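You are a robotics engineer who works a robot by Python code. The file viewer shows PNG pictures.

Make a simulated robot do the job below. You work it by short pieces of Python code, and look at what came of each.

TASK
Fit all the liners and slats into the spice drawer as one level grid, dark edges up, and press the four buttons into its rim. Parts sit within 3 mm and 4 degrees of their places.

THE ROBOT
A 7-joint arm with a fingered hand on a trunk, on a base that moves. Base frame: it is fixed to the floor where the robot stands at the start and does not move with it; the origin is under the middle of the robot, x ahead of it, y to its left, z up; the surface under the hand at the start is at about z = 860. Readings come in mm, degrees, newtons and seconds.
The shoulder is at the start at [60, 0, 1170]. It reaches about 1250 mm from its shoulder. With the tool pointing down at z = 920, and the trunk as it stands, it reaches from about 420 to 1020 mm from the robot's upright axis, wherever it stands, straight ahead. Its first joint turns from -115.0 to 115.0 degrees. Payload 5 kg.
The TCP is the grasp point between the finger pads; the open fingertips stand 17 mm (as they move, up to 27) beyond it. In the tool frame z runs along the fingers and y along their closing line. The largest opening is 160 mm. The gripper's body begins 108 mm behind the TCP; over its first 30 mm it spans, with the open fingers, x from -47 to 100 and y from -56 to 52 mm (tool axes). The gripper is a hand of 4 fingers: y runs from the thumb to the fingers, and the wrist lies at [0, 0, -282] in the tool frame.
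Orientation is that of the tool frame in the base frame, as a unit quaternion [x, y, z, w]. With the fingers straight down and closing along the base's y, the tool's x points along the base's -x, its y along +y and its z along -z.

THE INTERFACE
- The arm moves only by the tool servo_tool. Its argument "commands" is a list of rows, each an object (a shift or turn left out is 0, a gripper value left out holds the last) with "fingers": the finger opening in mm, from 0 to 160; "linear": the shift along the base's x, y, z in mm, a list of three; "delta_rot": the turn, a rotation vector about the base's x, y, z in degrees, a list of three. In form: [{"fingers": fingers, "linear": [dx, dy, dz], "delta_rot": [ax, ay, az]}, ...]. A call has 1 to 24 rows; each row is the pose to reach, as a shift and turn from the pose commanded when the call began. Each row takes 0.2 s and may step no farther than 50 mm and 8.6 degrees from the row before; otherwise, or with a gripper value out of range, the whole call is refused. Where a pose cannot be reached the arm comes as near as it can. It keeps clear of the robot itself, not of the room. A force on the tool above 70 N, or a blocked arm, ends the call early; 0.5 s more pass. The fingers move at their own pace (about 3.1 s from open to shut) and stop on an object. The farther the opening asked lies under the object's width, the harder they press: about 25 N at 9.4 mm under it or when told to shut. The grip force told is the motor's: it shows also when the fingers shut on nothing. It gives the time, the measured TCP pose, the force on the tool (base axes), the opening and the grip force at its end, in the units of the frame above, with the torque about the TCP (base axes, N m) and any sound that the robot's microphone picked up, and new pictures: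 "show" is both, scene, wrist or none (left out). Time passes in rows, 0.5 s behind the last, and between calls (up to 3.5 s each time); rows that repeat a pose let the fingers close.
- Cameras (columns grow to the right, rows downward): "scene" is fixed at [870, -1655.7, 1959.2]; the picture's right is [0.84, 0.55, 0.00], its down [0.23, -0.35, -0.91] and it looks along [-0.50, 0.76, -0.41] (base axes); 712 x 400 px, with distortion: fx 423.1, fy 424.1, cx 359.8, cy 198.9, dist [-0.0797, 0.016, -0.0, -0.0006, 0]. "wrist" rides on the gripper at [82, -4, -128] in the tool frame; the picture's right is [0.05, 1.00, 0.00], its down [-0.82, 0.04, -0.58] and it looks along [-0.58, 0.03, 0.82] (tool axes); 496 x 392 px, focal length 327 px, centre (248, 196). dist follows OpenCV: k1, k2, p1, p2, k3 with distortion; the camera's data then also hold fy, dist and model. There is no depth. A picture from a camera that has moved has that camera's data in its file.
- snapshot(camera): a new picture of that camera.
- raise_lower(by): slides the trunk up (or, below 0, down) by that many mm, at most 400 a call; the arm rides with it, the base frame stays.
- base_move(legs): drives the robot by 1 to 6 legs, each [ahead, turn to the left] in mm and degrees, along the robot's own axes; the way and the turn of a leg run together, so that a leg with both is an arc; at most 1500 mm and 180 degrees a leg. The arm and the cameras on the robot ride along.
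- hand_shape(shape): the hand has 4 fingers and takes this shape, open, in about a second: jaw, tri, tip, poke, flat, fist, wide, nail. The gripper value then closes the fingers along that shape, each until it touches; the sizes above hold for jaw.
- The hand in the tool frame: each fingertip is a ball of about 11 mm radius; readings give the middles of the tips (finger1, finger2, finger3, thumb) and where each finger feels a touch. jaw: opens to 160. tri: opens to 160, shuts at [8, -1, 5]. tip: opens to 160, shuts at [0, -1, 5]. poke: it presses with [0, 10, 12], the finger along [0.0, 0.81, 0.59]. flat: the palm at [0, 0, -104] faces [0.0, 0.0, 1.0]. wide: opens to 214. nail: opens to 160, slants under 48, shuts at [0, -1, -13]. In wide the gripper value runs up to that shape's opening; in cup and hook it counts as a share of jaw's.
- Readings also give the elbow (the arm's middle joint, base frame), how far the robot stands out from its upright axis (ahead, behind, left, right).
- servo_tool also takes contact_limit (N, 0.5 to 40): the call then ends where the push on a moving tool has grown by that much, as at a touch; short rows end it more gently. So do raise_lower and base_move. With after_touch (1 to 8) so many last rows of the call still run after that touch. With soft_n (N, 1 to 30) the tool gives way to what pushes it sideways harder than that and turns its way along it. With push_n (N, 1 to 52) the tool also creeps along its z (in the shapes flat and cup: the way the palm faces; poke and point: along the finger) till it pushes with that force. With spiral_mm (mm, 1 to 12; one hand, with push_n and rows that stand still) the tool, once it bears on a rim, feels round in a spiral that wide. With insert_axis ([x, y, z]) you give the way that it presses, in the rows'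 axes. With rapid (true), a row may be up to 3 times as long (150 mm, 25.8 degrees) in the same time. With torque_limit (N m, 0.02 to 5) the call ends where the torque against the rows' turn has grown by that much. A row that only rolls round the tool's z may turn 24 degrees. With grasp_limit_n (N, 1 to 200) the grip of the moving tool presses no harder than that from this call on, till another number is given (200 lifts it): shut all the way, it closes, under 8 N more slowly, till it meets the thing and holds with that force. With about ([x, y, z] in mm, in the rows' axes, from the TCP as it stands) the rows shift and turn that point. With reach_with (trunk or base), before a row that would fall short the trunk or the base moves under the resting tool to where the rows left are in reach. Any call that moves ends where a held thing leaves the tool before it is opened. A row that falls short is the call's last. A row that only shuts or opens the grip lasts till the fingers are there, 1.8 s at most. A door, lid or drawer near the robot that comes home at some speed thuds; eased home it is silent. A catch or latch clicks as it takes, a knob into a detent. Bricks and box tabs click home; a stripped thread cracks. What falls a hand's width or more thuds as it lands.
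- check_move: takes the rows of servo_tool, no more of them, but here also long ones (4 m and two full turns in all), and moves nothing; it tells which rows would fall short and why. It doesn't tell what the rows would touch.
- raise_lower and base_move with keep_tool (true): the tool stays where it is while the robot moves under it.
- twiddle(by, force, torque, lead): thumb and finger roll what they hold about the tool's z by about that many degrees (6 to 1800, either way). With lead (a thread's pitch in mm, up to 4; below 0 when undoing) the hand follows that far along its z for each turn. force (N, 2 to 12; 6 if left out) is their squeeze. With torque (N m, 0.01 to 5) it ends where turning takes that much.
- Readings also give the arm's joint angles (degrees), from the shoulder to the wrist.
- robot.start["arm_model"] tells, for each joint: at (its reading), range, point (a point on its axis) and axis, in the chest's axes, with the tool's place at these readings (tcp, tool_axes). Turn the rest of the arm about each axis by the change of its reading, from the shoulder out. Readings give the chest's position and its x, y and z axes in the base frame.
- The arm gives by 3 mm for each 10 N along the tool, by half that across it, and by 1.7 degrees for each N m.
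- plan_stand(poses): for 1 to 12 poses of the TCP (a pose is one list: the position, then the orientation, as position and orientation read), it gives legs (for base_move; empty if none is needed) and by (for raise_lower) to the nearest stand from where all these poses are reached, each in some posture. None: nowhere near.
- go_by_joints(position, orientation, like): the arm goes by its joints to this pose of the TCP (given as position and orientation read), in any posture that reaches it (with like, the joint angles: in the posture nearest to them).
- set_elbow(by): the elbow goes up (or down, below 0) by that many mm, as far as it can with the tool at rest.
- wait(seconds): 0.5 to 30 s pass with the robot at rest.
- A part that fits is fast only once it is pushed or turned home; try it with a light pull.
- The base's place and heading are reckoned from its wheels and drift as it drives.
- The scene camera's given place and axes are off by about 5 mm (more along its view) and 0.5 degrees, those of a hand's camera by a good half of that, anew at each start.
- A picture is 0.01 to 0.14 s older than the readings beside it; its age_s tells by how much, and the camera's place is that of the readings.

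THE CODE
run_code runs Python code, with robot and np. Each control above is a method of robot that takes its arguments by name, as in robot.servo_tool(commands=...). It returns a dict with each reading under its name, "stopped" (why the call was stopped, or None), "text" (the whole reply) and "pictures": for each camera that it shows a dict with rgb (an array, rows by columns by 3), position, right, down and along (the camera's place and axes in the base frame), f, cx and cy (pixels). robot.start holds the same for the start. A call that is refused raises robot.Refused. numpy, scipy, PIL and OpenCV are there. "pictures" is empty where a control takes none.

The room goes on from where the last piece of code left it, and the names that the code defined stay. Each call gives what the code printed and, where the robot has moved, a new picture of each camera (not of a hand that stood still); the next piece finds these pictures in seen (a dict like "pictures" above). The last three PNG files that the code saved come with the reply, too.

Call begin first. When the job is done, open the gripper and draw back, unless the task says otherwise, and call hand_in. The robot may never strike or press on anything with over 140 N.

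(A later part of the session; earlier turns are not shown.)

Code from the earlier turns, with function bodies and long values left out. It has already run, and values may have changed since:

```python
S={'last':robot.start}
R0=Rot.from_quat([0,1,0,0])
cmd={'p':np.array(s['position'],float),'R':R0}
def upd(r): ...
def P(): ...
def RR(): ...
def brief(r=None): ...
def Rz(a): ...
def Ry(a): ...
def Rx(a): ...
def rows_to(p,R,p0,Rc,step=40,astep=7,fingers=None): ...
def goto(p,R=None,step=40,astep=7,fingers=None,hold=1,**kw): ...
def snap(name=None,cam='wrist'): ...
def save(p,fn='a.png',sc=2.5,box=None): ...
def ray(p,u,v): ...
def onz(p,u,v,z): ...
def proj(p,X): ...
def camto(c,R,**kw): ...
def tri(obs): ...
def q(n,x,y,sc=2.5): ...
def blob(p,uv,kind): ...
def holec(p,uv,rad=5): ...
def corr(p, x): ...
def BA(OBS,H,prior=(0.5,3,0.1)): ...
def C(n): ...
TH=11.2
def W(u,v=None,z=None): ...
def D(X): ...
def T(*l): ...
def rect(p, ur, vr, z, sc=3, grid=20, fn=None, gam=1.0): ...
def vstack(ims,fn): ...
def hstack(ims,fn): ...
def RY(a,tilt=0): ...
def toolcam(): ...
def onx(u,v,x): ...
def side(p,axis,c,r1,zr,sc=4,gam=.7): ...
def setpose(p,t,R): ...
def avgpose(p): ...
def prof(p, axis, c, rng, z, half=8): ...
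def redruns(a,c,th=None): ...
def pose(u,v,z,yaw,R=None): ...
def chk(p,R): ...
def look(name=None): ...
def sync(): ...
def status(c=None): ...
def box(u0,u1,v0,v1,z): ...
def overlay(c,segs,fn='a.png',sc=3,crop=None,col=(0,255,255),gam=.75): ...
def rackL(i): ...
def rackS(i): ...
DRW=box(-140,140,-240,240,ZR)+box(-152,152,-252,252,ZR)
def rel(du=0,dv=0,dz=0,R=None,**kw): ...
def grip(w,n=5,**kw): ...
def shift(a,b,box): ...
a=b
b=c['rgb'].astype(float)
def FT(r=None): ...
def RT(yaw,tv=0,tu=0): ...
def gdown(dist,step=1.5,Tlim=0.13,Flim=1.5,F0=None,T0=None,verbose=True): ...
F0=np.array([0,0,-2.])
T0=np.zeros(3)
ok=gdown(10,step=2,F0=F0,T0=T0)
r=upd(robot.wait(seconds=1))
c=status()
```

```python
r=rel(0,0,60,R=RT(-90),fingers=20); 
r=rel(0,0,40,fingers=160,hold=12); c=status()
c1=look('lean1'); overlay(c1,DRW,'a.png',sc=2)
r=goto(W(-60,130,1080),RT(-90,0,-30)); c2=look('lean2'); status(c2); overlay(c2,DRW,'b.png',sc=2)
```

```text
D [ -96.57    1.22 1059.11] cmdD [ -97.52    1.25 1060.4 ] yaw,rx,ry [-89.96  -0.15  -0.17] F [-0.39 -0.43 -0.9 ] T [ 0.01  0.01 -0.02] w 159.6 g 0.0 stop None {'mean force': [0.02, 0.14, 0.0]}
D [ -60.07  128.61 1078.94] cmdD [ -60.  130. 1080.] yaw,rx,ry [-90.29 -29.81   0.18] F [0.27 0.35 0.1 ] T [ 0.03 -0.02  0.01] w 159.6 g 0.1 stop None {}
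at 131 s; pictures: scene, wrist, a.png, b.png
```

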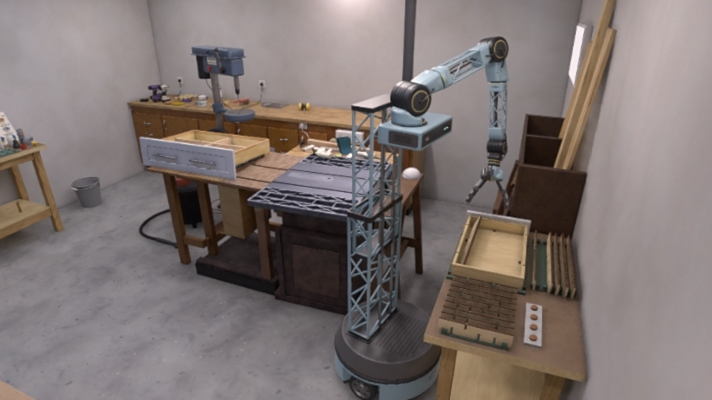

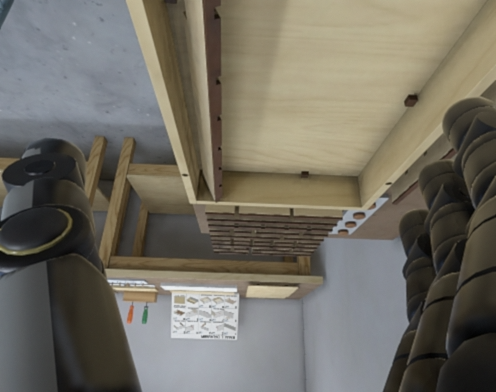

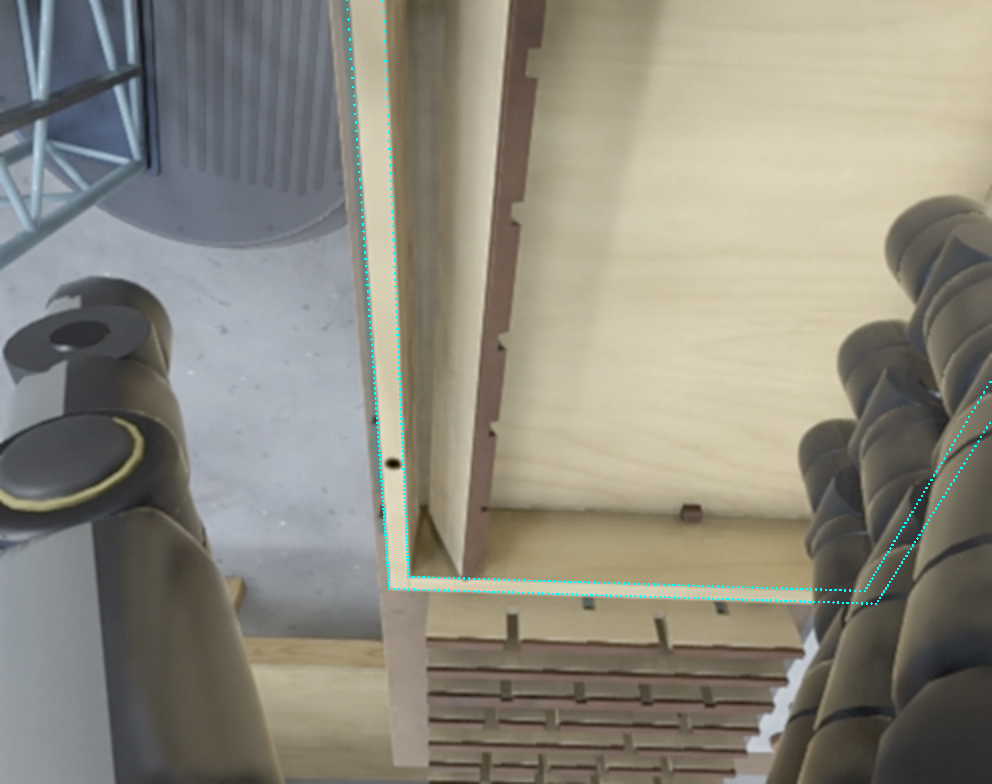

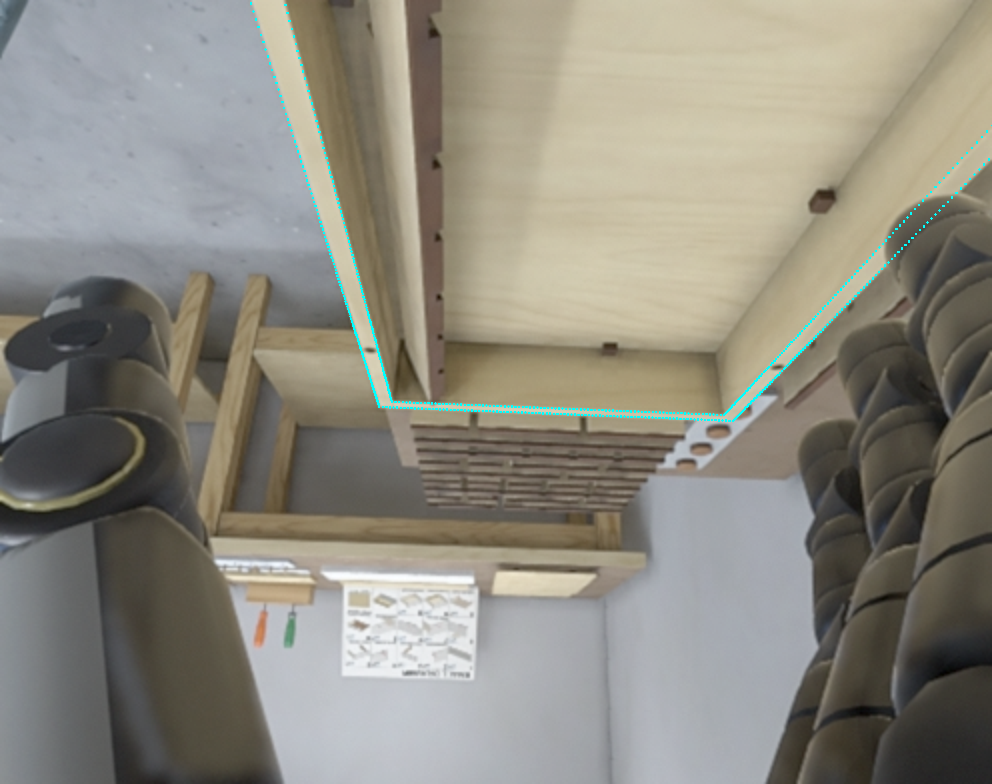

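```python
r=goto(W(-80,150,1090),RT(-90,0,35)); c2=look('lean3'); status(c2); overlay(c2,DRW,'a.png',sc=2)
r=goto(W(-80,-120,1090),RT(-90,0,35)); c2=look('lean4'); status(c2); overlay(c2,DRW,'b.png',sc=2)
```

```text
D [ -80.53  150.4  1090.02] cmdD [ -80.  150. 1090.] yaw,rx,ry [-90.19  34.81  -0.01] F [-0.33 -0.14  1.1 ] T [ 0.01 -0.01 -0.04] w 159.6 g 0.2 stop None {}
D [ -81.36 -121.91 1090.92] cmdD [ -80. -120. 1090.] yaw,rx,ry [-90.27  34.96  -0.07] F [-0.27  0.16  0.3 ] T [-0.04 -0.   -0.02] w 159.6 g 0.0 stop None {}
at 135 s; pictures: scene, wrist, a.png, b.png
```

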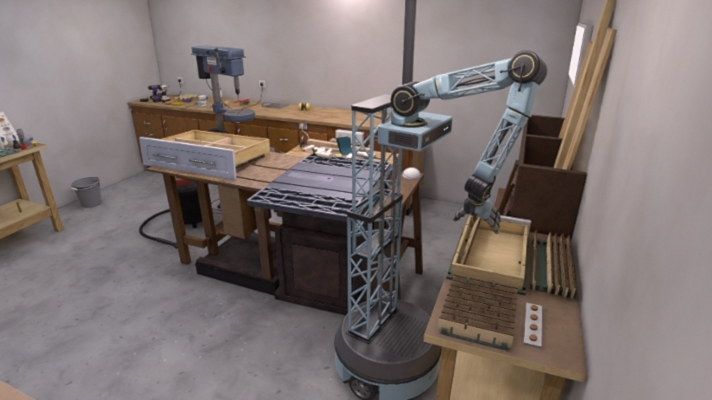

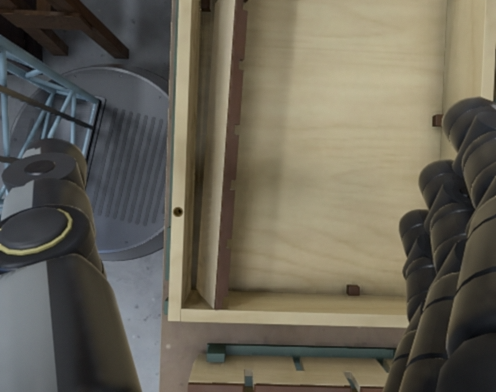

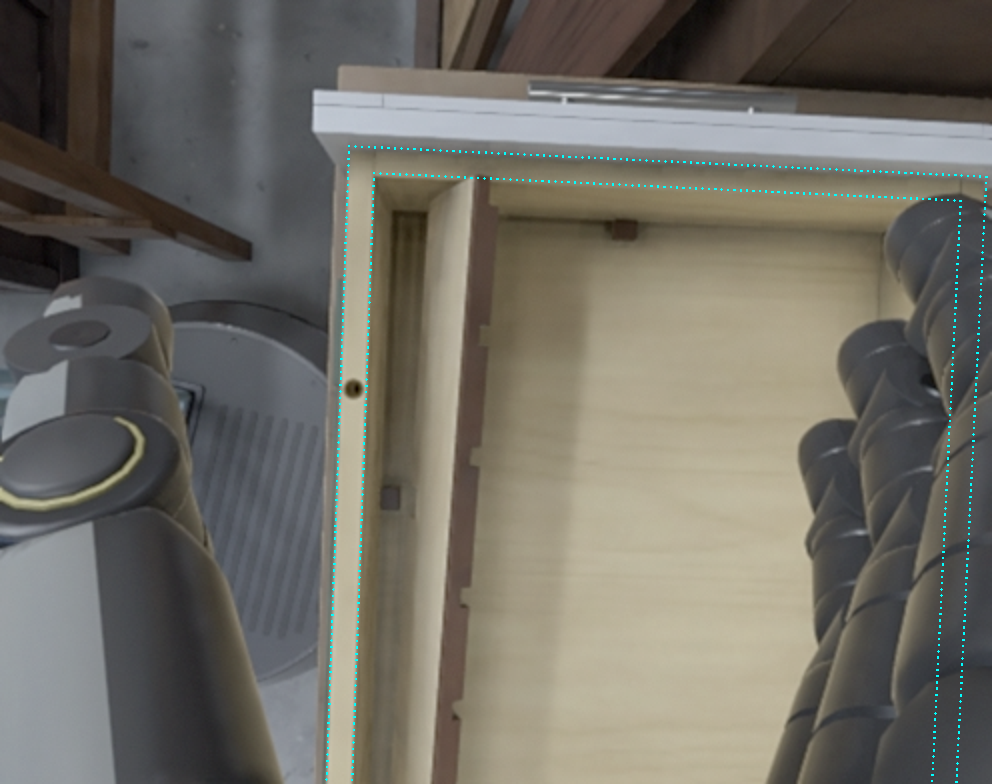

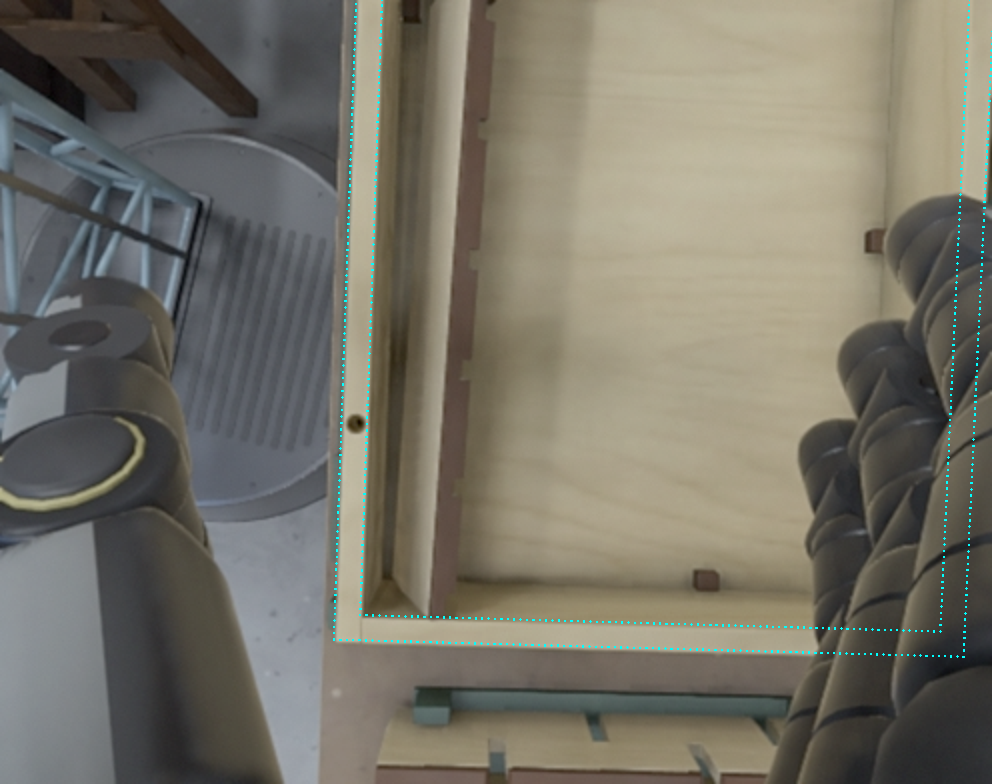

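```python
def T2(*l):
    obs=[(C(n),)+q(n,x,y,2)[1:] for n,x,y in l]
    X=tri(obs); return D(X), np.array([np.linalg.norm(proj(p,X)-[u,v]) for p,u,v in obs])
def onplane(c,x,y,axis,val,sc=2):
    d=Rz(-TH).apply(ray(c,(x+.5)/sc-.5,(y+.5)/sc-.5)); o=D(c['position']); k='uvz'.index(axis)
    return o+d*(val-o[k])/d[k]
print('-v top-left',onplane(C('lean1'),463,576,'v',-239.5),onplane(C('lean4'),428,615,'v',-239.5),T2(('lean1',463,576),('lean4',428,615),('lean2',430,402)))
print('-v bottom-left',onplane(C('lean1'),428,512,'v',-239.5),onplane(C('lean4'),394,577,'v',-239.5))
print('+v top-left',onplane(C('lean3'),475,176,'v',239.5),'bottom',onplane(C('lean3'),428,200,'v',239.5))
print('key',onplane(C('lean3'),391,497,'z',882))
```

```text
-v top-left [-107.17 -239.5   930.86] [-108.08 -239.5   931.08] (array([-107.82, -239.3 ,  931.27]), array([0.57, 0.29, 0.26]))
-v bottom-left [-132.62 -239.5   879.28] [-131.93 -239.5   872.13]
+v top-left [-92.67 239.5  936.7 ] bottom [-117.89  239.5   892.72]
key [-133.03   79.36  882.  ]
at 135 s; pictures: none, as the robot has not moved
```

```python
Rg=Rz(TH-1.8)*Ry(23)*Rz(-90)*R0
top=np.array([-94.8,0,930.5]); dn=np.array([-np.sin(np.radians(24)),0,-np.cos(np.radians(24))])
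g=top+dn*5   # TCP 5 mm under the top -> ball centres 10 mm under it
r=goto(W(g-dn*50),Rg,fingers=24,hold=14); c=status(); cmd['p']=c['t_'].copy()
r=goto(W(g-dn*22),Rg); c=status()
r=goto(W(g),Rg,step=3,contact_limit=4); c=status(); overlay(c,DRW,sc=2)
```

```text
D [-75.6   -0.86 971.89] cmdD [-76.5   -0.   971.61] yaw,rx,ry [-91.68   0.6   22.95] F [-0.35  0.27 -0.2 ] T [0. 0. 0.] w 24.6 g 0.1 stop None {'mean force': [-0.19, 0.08, 0.09]}
D [-87.71   0.17 945.67] cmdD [-87.89  -0.   946.03] yaw,rx,ry [-91.58   0.52  22.92] F [-0.37  0.69 -0.7 ] T [-0.02 -0.03  0.03] w 24.6 g 0.0 stop None {}
D [-97.75   1.21 926.36] cmdD [-96.83   0.   925.93] yaw,rx,ry [-91.7    0.59  22.94] F [-0.84 -0.14  0.6 ] T [-0.01  0.02 -0.04] w 24.6 g 0.0 stop None {}
at 142 s; pictures: scene, wrist, a.png
```

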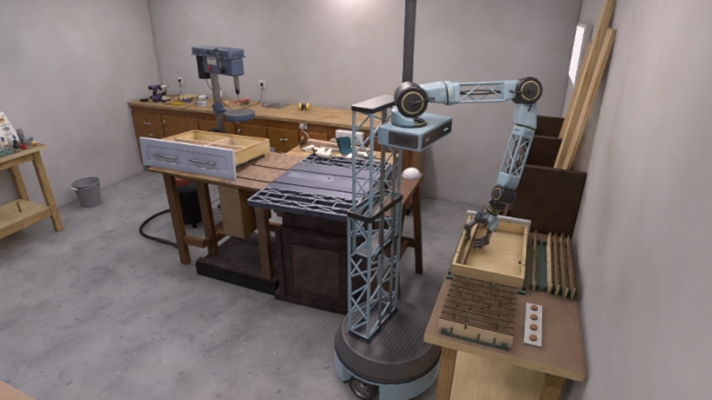

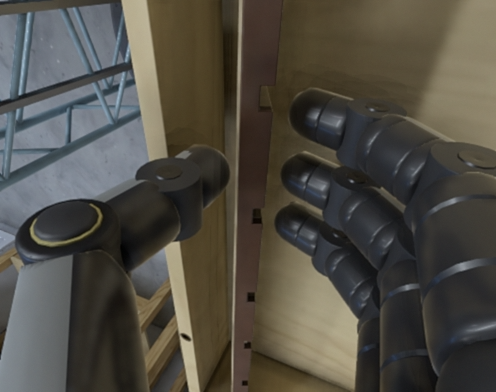

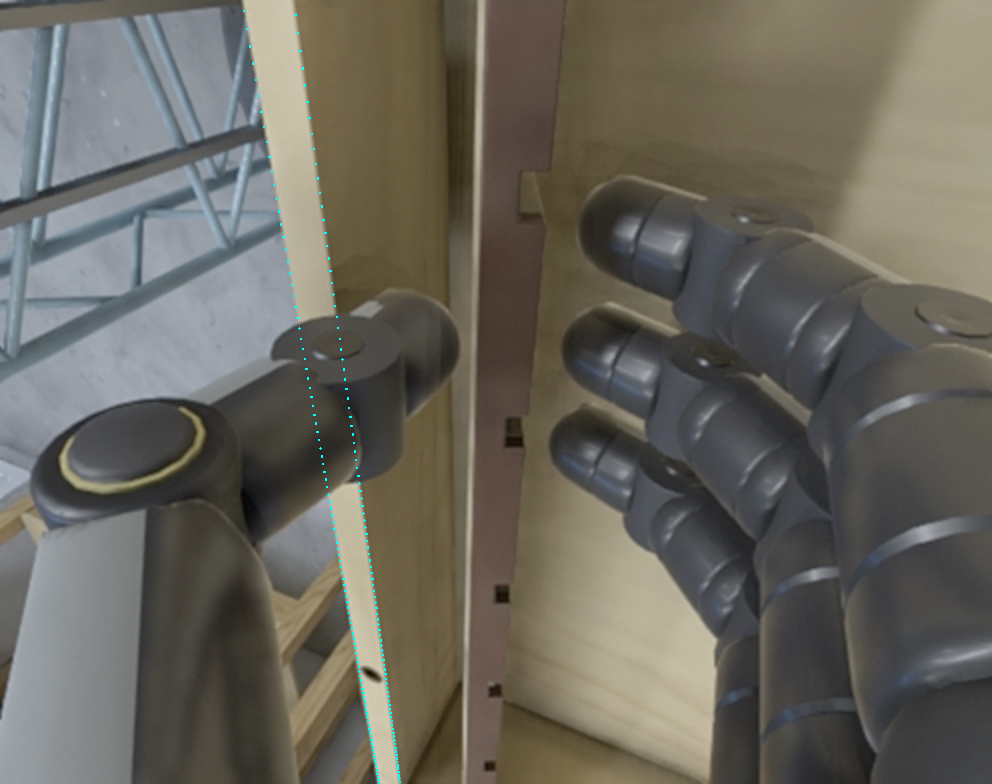

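```python
r=grip(0,6); c=status()
p0=D(cmd['p'])
for k in range(1,7):
    f=k/6
    Rk=Rz(TH-1.8*max(0,1-2*f))*Ry(23*(1-f))*Rz(-90)*R0
    r=goto(W(p0+[-3*f,0,8*min(1,2*f)]),Rk,astep=2,hold=2); print(k,FT(),r['grip_width'],r['stopped'])
    F,Tq=FT()
    if r['stopped'] or np.abs(F).max()>10 or np.abs(Tq).max()>0.8: break
c=status(); print(r['fingertips']); overlay(c,DRW,sc=2)
```

```text
D [-97.48   0.81 924.81] cmdD [-96.83   0.   925.93] yaw,rx,ry [-91.68   0.58  22.88] F [ 0.65  0.18 -0.6 ] T [ 0.04 -0.02  0.01] w 8.7 g 24.9 stop None {'mean force': [0.65, 0.15, 0.06], 'touch': [[30.0, 3.3, 6.2], [0.5, 2.8, 4.5], [-29.6, 3.1, 5.5], [-1.1, -8.9, 4.9]]}
1 (array([ 1.79,  0.57, -6.2 ]), array([ 0.02, -0.09, -0.09])) 8.6 None
2 (array([  0.89,   0.71, -10.63]), array([ 0.04, -0.06, -0.08])) 8.6 None
D [-98.14   1.49 927.66] cmdD [-97.83   0.   931.27] yaw,rx,ry [-90.65   0.42  15.24] F [ -0.85   1.9  -11.1 ] T [ 0.04 -0.06 -0.08] w 8.6 g 24.5 stop None {'mean force': [0.73, 0.87, -10.63], 'touch': [[29.7, 3.7, 6.0], [-0.4, 3.8, 5.9], [-30.2, 3.3, 6.6], [0.4, -7.7, 4.0]]}
[[29.4, 10.9, 5.6], [0.0, 11.7, 5.2], [-29.8, 11.9, 5.9], [0.0, -17.9, 2.8]]
at 146 s; pictures: scene, wrist, a.png
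```

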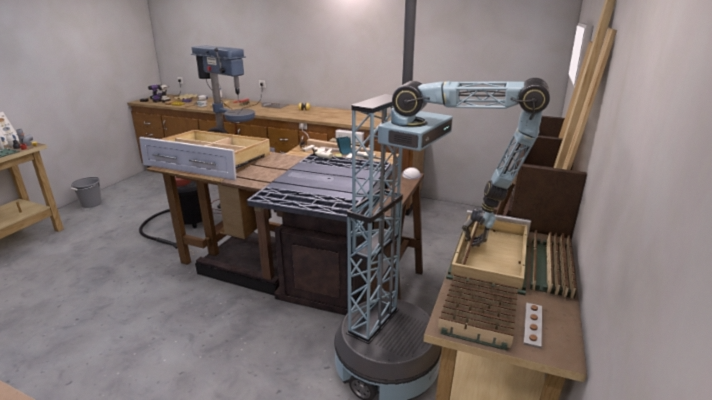

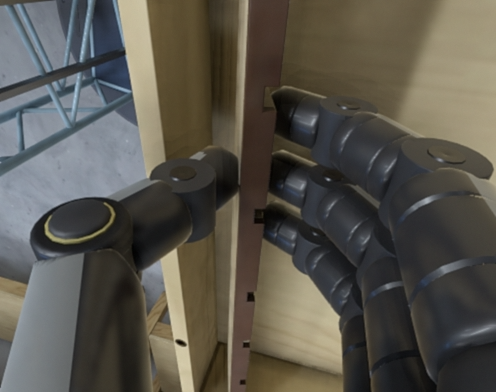

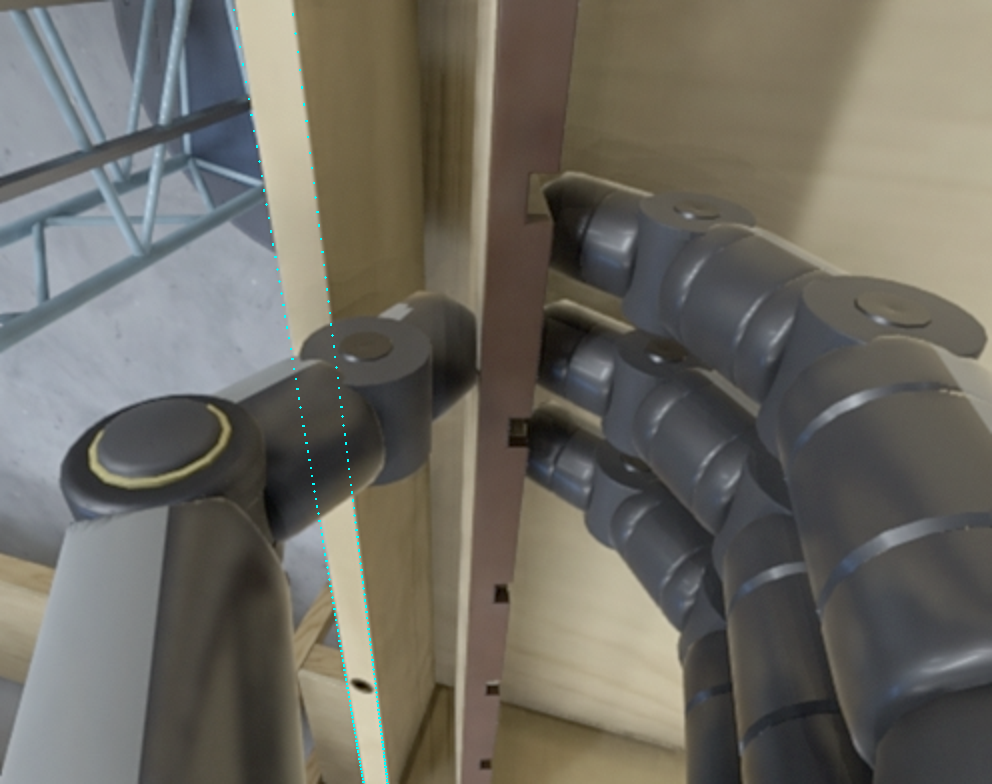

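```python
def setp(p,yaw,tv,tu=0,**kw):
    r=goto(W(p),Rz(TH+yaw+90)*Rx(tu)*Ry(tv)*Rz(-90)*R0,astep=2,hold=2,**kw); F,Tq=FT()
    print(np.array(p),yaw,tv,tu,'F',F,'T',Tq,'w',r['grip_width'],'z',D(P()),r['stopped'] or ''); return F,Tq
setp([-98,0.5,928],-90.5,15)
setp([-98,0.5,928],-89.5,15)
setp([-98,0.5,928],-88.5,15)
setp([-98,0.5,928],-88.5,11)
setp([-98,0.5,928],-88.5,7)
c=status(); overlay(c,DRW,sc=2)
```

```text
[-98.    0.5 928. ] -90.5 15 0 F [-2.81 -2.15 -5.93] T [-0.01 -0.05 -0.08] w 8.7 z [-98.26   1.09 928.3 ] 
[-98.    0.5 928. ] -89.5 15 0 F [-2.85 -1.74 -5.26] T [ 0.04 -0.02 -0.21] w 8.6 z [-97.93   1.23 928.3 ] 
[-98.    0.5 928. ] -88.5 15 0 F [-1.38 -0.93 -4.98] T [ 0.02 -0.05 -0.23] w 8.5 z [-97.74   1.19 928.4 ] 
[-98.    0.5 928. ] -88.5 11 0 F [-1.74 -0.28 -0.63] T [ 0.03  0.03 -0.19] w 8.6 z [-98.01   1.34 928.7 ] 
[-98.    0.5 928. ] -88.5 7 0 F [-0.2  -1.26 -3.52] T [ 0.04  0.07 -0.19] w 8.5 z [-98.36   1.11 926.9 ] 
D [-98.48   1.09 926.99] cmdD [-98.    0.5 928. ] yaw,rx,ry [-88.57  -0.2    7.11] F [-1.12 -0.49 -2.9 ] T [ 0.04  0.07 -0.19] w 8.5 g 25.3 stop None {'mean force': [0.05, -1.27, -3.52], 'touch': [[30.7, 3.8, 5.9], [-0.1, 3.5, 4.9], [-30.5, 2.5, 5.0], [0.1, -9.9, 4.7]]}
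at 150 s; pictures: scene, wrist, a.png
```

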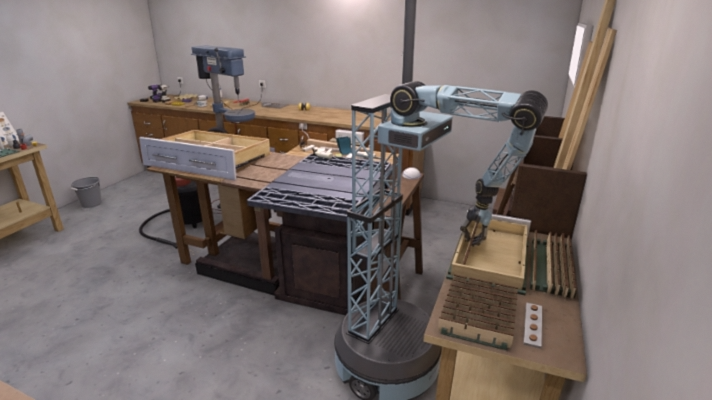

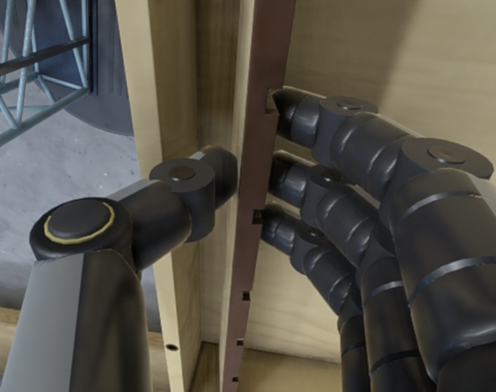

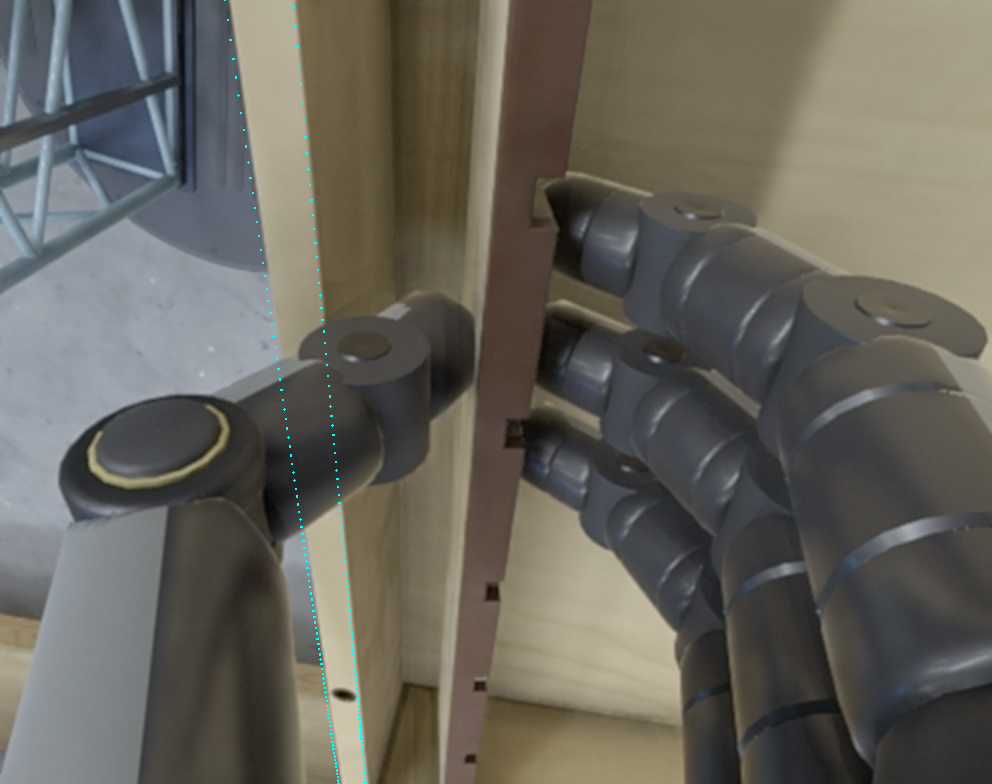

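```python
setp([-98,0.5,928],-89.5,3)
setp([-98,0.5,928],-89.5,0)
setp([-98,0.5,929],-89.5,-3)
setp([-98,0.5,931],-89.5,-3)
setp([-98,0.5,933],-89.5,-3)
c=status(); overlay(c,DRW,sc=2)
```

```text
[-98.    0.5 928. ] -89.5 3 0 F [-0.94 -0.36 -0.18] T [-0.04  0.12 -0.05] w 8.6 z [-98.75   1.18 927.1 ] 
[-98.    0.5 928. ] -89.5 0 0 F [-1.11  0.34  1.25] T [-0.06  0.02 -0.05] w 8.6 z [-100.32    1.5   928.  ] 
[-98.    0.5 929. ] -89.5 -3 0 F [-3.82 -0.36 -2.1 ] T [-0.08  0.05  0.  ] w 8.5 z [-100.32    1.5   928.5 ] 
[-98.    0.5 931. ] -89.5 -3 0 F [-2.05 -0.69 -5.75] T [-0.01  0.02 -0.01] w 8.5 z [-100.25    1.38  928.8 ] 
[-98.    0.5 933. ] -89.5 -3 0 F [ -1.03  -2.77 -11.45] T [-0.07 -0.04 -0.01] w 8.4 z [-100.25    1.38  929.2 ] 
D [-99.85   1.13 929.41] cmdD [-98.    0.5 933. ] yaw,rx,ry [-89.79   0.    -3.06] F [ -1.29  -1.38 -11.4 ] T [-0.07 -0.04 -0.01] w 8.4 g 25.0 stop None {'mean force': [-0.47, -2.92, -11.45], 'touch': [[29.6, 2.8, 4.9], [-0.2, 2.7, 5.3], [-29.7, 3.8, 4.6], [0.0, -8.9, 3.7]]}
at 155 s; pictures: scene, wrist, a.png
```

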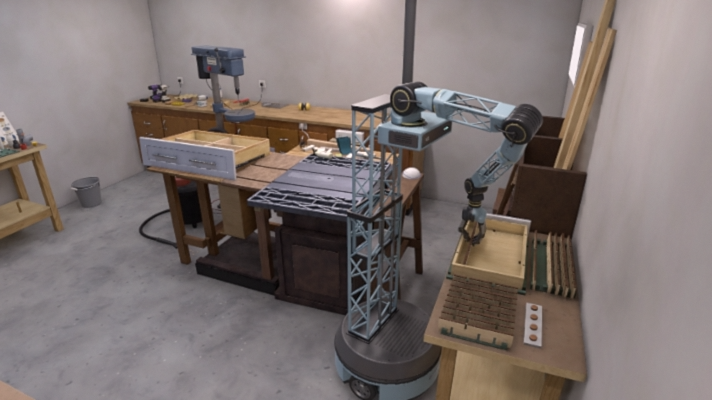

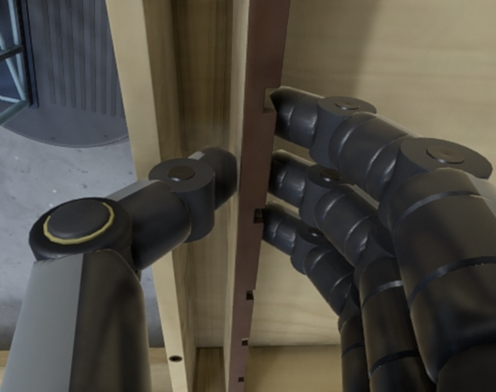

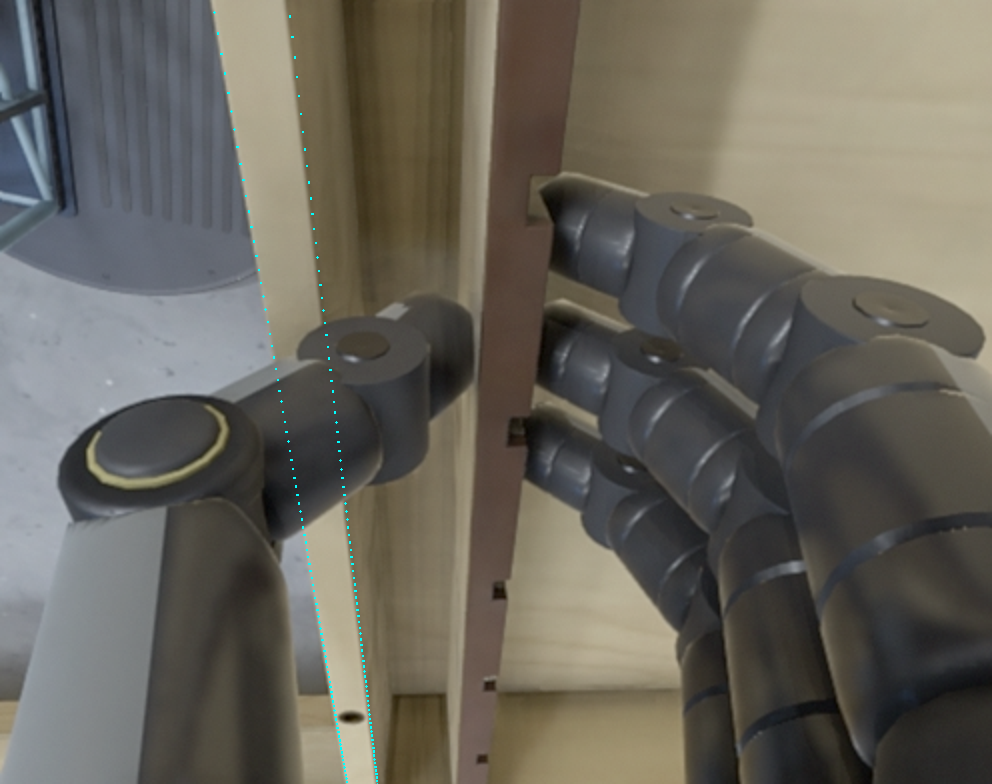

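```python
setp([-98,0.5,929],-90,-3)
r=grip(22,4); c=status()
r=rel(0,0,40,R=RT(-90)); r=grip(80,7); c=sync(); overlay(c,DRW+box(-107,-95,-239,239,932),'a.png',sc=2)
r=goto(W(-128,-5,960)); r=goto(W(-128,-5,917),step=5,contact_limit=4); c=status()
for k in range(5):
    r=rel(-5,0,0,step=3,hold=2); print(FT(),D(P()),r['grip_width'],r.get('touch'))
    if abs(FT()[0][0])>25: break
c=status(); overlay(c,DRW,'b.png',sc=2)
```

```text
[-98.    0.5 929. ] -90 -3 0 F [-0.67 -0.82 -4.  ] T [-0.02  0.04  0.  ] w 8.4 z [-100.25    1.38  928.8 ] 
D [-96.88   0.87 930.63] cmdD [-98.    0.5 929. ] yaw,rx,ry [-89.96  -0.06  -3.  ] F [ 7.79 -1.34  2.8 ] T [-0.01  0.15  0.01] w 26.3 g 0.0 stop None {'mean force': [3.39, 0.22, 0.18], 'touch': [None, None, None, [-0.7, -44.2, -4.6]]}
D [-126.19   -5.97  919.35] cmdD [-128.   -5.  917.] yaw,rx,ry [-90.06   0.06   0.15] F [ 0.63 -0.94 -0.5 ] T [0.05 0.01 0.01] w 80.2 g 0.1 stop None {}
(array([-0.36,  0.14,  0.2 ]), array([-0.  , -0.01,  0.01])) [-130.55   -4.96  918.  ] 80.2 None
(array([-0.15,  0.04, -0.27]), array([0., 0., 0.])) [-136.12   -5.28  918.9 ] 80.2 None
(array([ 2.38,  0.17, -0.78]), array([ 0.  , -0.03, -0.02])) [-141.95   -4.84  917.2 ] 80.9 [[29.9, 43.2, 4.7], None, [-29.3, 42.5, 5.1], None]
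(array([ 6.27,  1.63, -3.88]), array([-0.  ,  0.19,  0.02])) [-143.77   -6.31  916.7 ] 80.8 [[30.6, 45.2, 3.0], [0.6, 44.1, 3.4], [-30.4, 42.7, 1.8], None]
(array([ 0.13, -0.11,  0.34]), array([0.02, 0.02, 0.02])) [-151.1   -6.8  918.4] 79.4 None
D [-151.39   -6.84  918.07] cmdD [-153.   -5.  917.] yaw,rx,ry [-90.01   0.11   0.11] F [ 0.57 -0.21  0.1 ] T [0.02 0.02 0.02] w 79.4 g 0.0 stop None {'mean force': [0.15, -0.08, 0.34]}
at 170 s; pictures: scene, wrist, a.png, b.png
```

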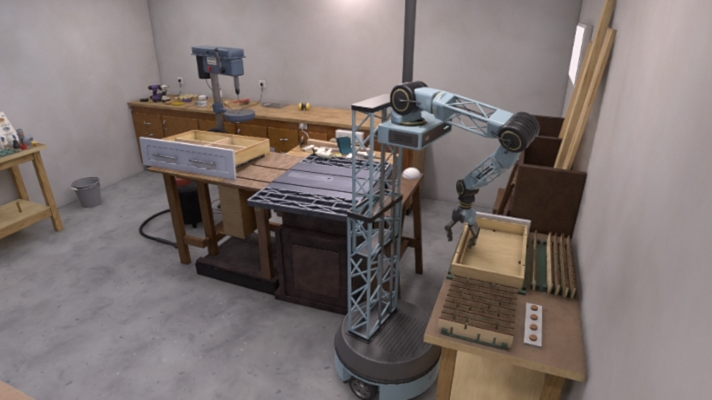

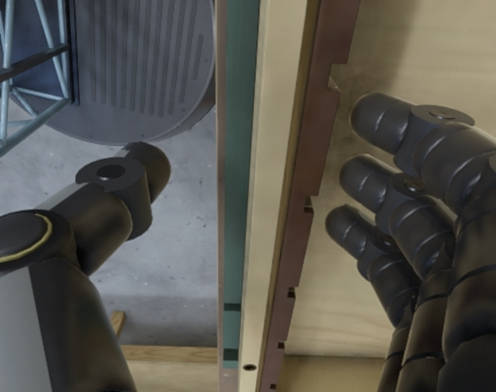

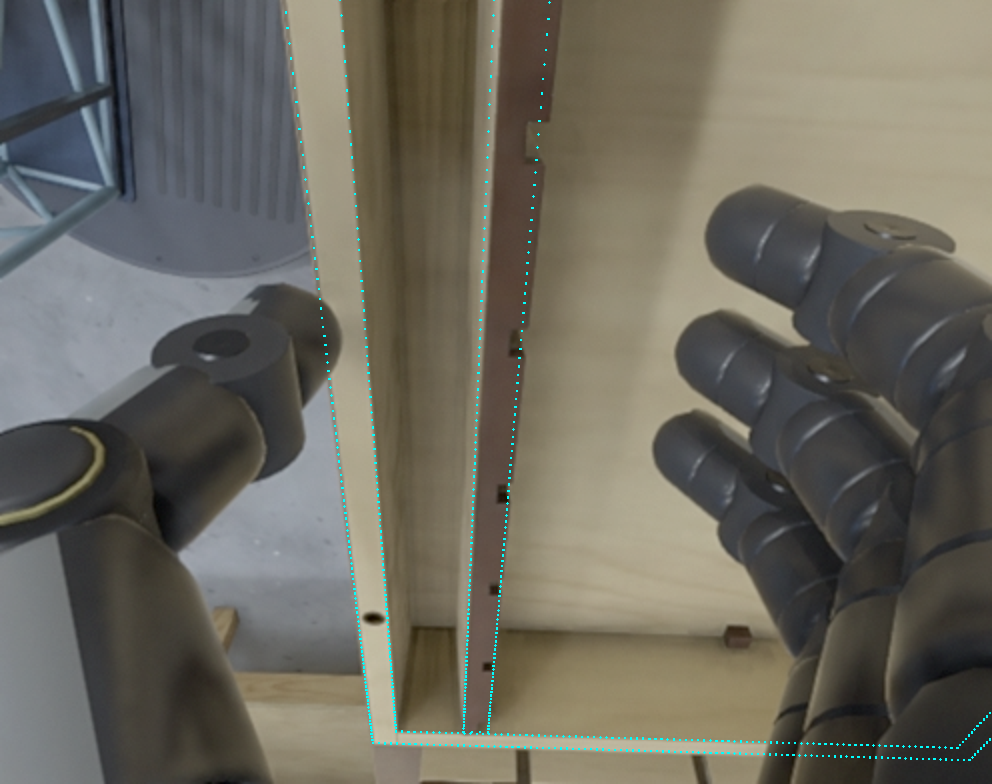

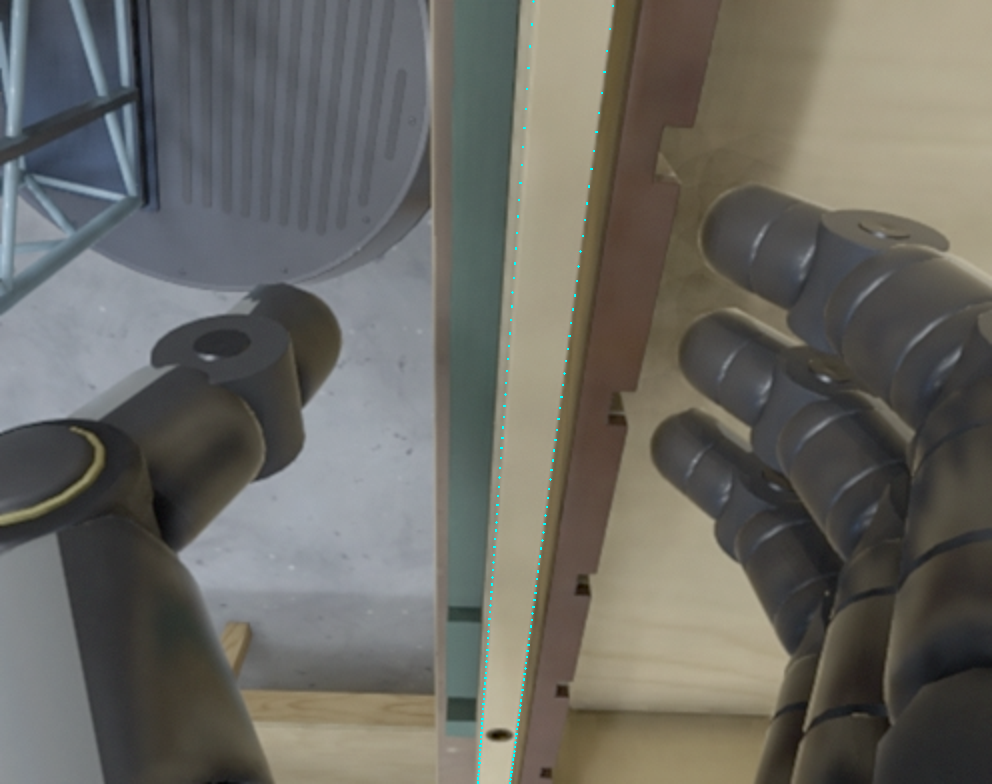

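```python
r=rel(3,0,60); r=goto(W(-80,130,1050),RT(-90,0,35),fingers=160,hold=6); c2=look('st1'); status(c2); overlay(c2,DRW,'a.png',sc=2)
r=goto(W(-80,-140,1050),RT(-90,0,35)); c2=look('st2'); status(c2); overlay(c2,DRW,'b.png',sc=2)
```

```text
D [ -77.73  129.15 1048.47] cmdD [ -80.  130. 1050.] yaw,rx,ry [-89.84  34.76   0.21] F [-0.41  1.    0.5 ] T [-0.   -0.01  0.  ] w 159.7 g 0.0 stop None {'mean force': [0.0, 0.12, 0.31]}
D [ -78.78 -139.66 1050.94] cmdD [ -80. -140. 1050.] yaw,rx,ry [-90.03  35.01  -0.19] F [0.2  0.47 0.3 ] T [ 0.02  0.03 -0.03] w 159.7 g 0.0 stop None {}
at 175 s; pictures: scene, wrist, a.png, b.png
```

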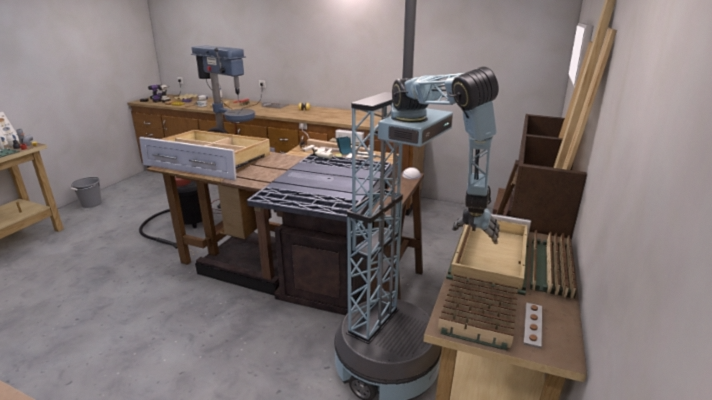

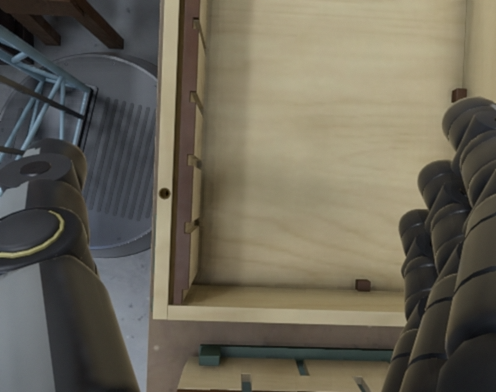

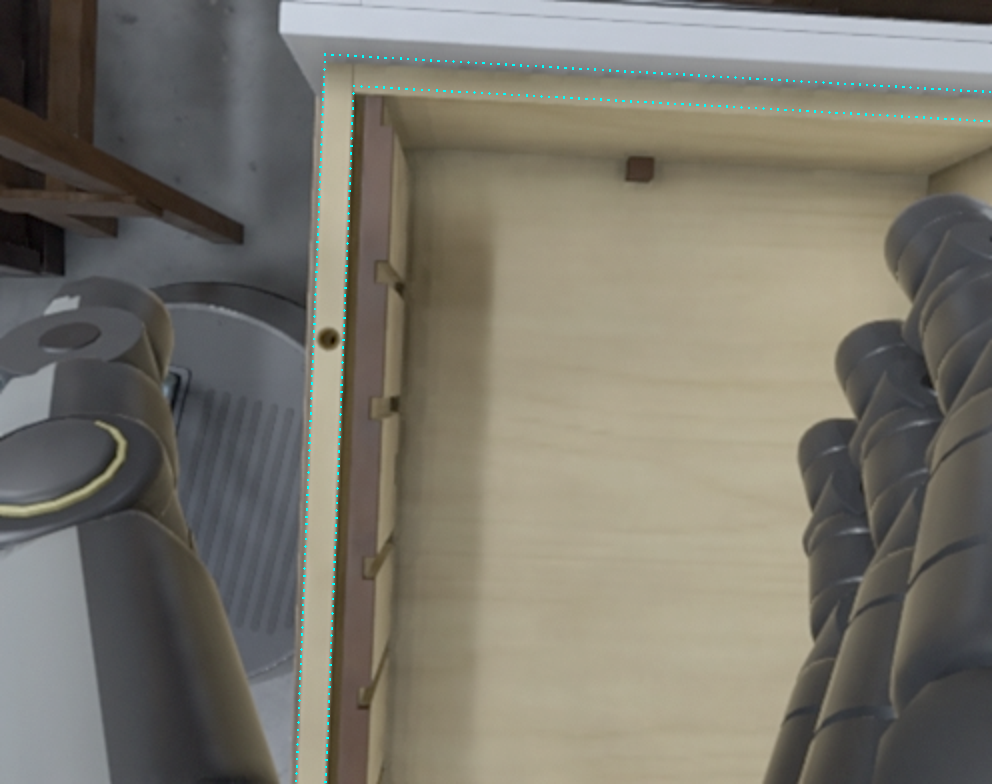

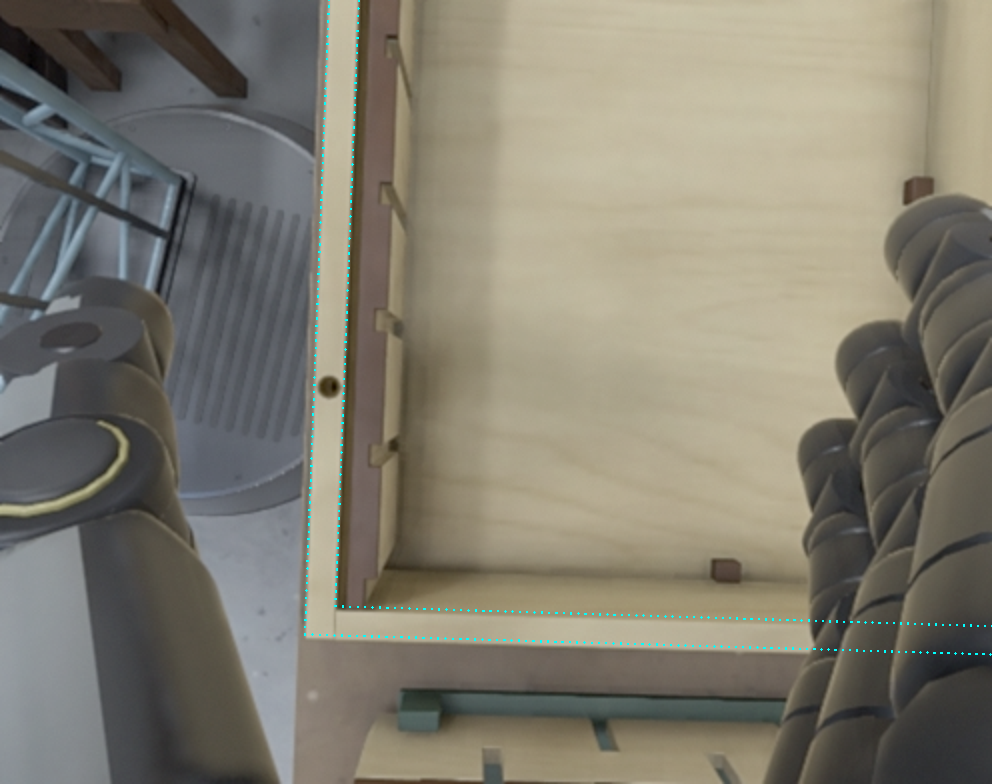

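```python
for n,pts in[('st1',[(364,120),(341,720),(389,200),(372,650)]),('st2',[(369,100),(349,560),(396,120),(379,560)])]:
    for x,y in pts: print(n,'top',onplane(C(n),x,y,'z',932))
for n,pts in[('st1',[(408,200),(391,600)]),('st2',[(410,120),(397,540)])]:
    for x,y in pts: print(n,'bot',onplane(C(n),x,y,'z',872))
print('groove p4 corner',T2(('st1',359,707),('st2',387,39)))
ims=[rect(C('st1'),(-160,-100),(-40,260),932,sc=5),rect(C('st2'),(-160,-100),(-260,40),932,sc=5)]
vstack(ims,'a.png')
```

```text
st1 top [-135.4  226.7  932. ]
st1 top [-134.82  -18.18  932.  ]
st1 top [-124.    195.02  932.  ]
st1 top [-123.35   11.13  932.  ]
st2 top [-134.35  -32.19  932.  ]
st2 top [-135.23 -220.83  932.  ]
st2 top [-123.07  -39.73  932.  ]
st2 top [-122.95 -220.42  932.  ]
st1 bot [-123.61  211.68  872.  ]
st1 bot [-123.75   11.59  872.  ]
st2 bot [-124.41  -15.6   872.  ]
st2 bot [-122.61 -226.46  872.  ]
groove p4 corner (array([-126.99,   -9.85,  937.42]), array([0.22, 0.22]))
at 175 s; pictures: a.png
```

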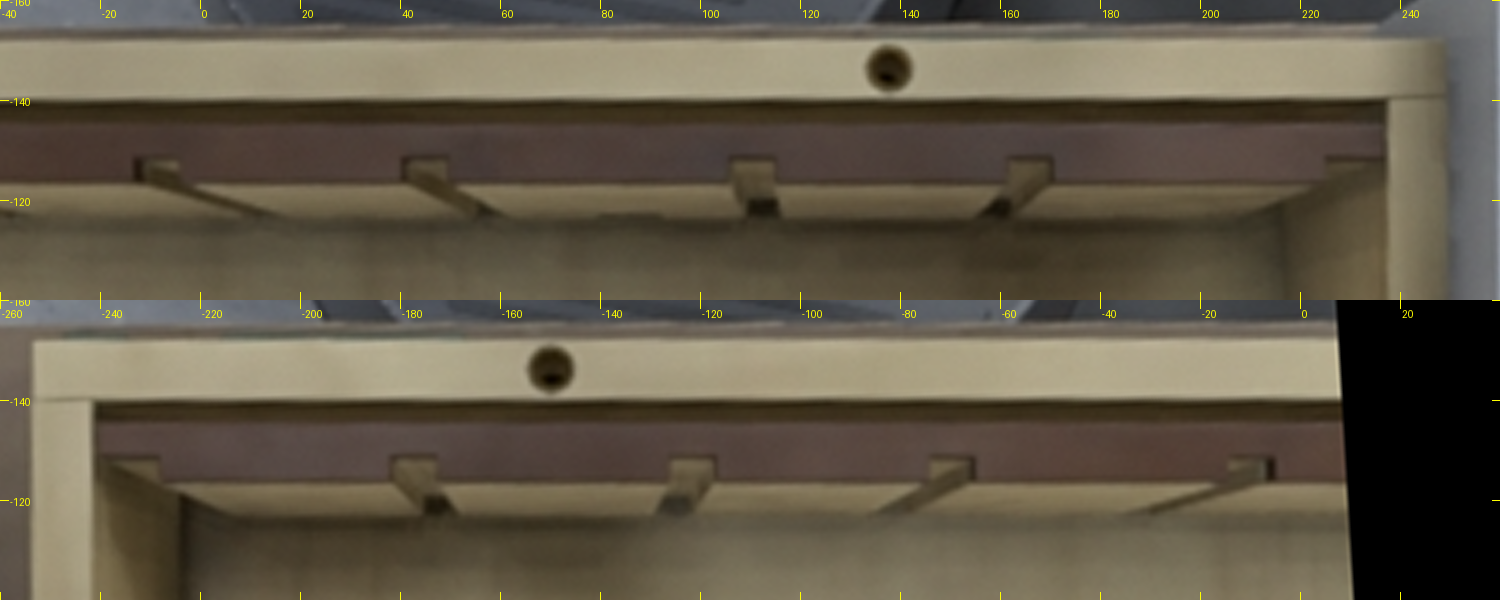

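```python
r=goto(W(-150,5,975),RT(-90),fingers=80,hold=3); c=sync()
r=goto(W(-152,5,905),step=8,contact_limit=4); c=status()
for k in range(9):
    r=rel(-4 if k<2 else -2,0,0,step=2,hold=2); print(FT(),D(P()),r['grip_width'],r.get('touch'))
    if abs(FT()[0][0])>6: break
c=status(); overlay(c,DRW,'b.png',sc=2)
```

```text
D [-150.42    6.45  905.02] cmdD [-152.    5.  905.] yaw,rx,ry [-89.83   0.12   0.2 ] F [ 0.39  0.43 -0.2 ] T [ 0.01 -0.    0.  ] w 80.1 g 0.1 stop None {}
(array([ 0.27,  0.1 , -0.37]), array([0.01, 0.03, 0.02])) [-153.82    6.79  905.8 ] 80.1 None
(array([-0.35, -0.  ,  0.37]), array([-0.03,  0.02,  0.03])) [-157.89    6.27  904.4 ] 80.1 None
(array([-0.36, -0.14,  0.41]), array([ 0.02, -0.  ,  0.  ])) [-159.21    7.85  906.8 ] 80.1 None
(array([ 0.08, -0.28,  0.15]), array([-0.01,  0.  ,  0.  ])) [-160.9     7.07  904.8 ] 80.1 None
(array([ 0.21, -0.19, -0.21]), array([ 0.  ,  0.02, -0.05])) [-163.48    5.85  904.6 ] 80.2 None
(array([ 0.52,  0.33, -0.01]), array([-0.01,  0.02,  0.01])) [-164.13    6.18  905.6 ] 80.5 None
(array([0.62, 0.37, 0.15]), array([ 0.03, -0.02,  0.01])) [-167.56    5.84  906.5 ] 80.4 [[30.1, 40.5, 6.9], None, None, None]
(array([ 0.9 , -0.06, -0.51]), array([-0.01, -0.01, -0.02])) [-169.01    6.23  904.7 ] 80.8 [[30.2, 41.1, 6.5], None, None, None]
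(array([ 2.61, -0.01, -0.23]), array([-0.01, -0.02,  0.02])) [-170.93    5.79  905.8 ] 81.0 [[29.9, 41.9, 5.5], [-0.3, 42.5, 5.6], [-29.5, 42.3, 6.1], None]
D [-170.98    6.31  904.53] cmdD [-174.    5.  905.] yaw,rx,ry [-89.83   0.19   0.14] F [ 3.53 -0.19 -0.2 ] T [-0.01 -0.02  0.02] w 81.0 g 0.0 stop None {'mean force': [2.56, 0.5, -0.23], 'touch': [[29.9, 41.9, 5.5], [-0.3, 42.5, 5.6], [-29.5, 42.3, 6.1], None]}
at 189 s; pictures: scene, wrist, b.png
```

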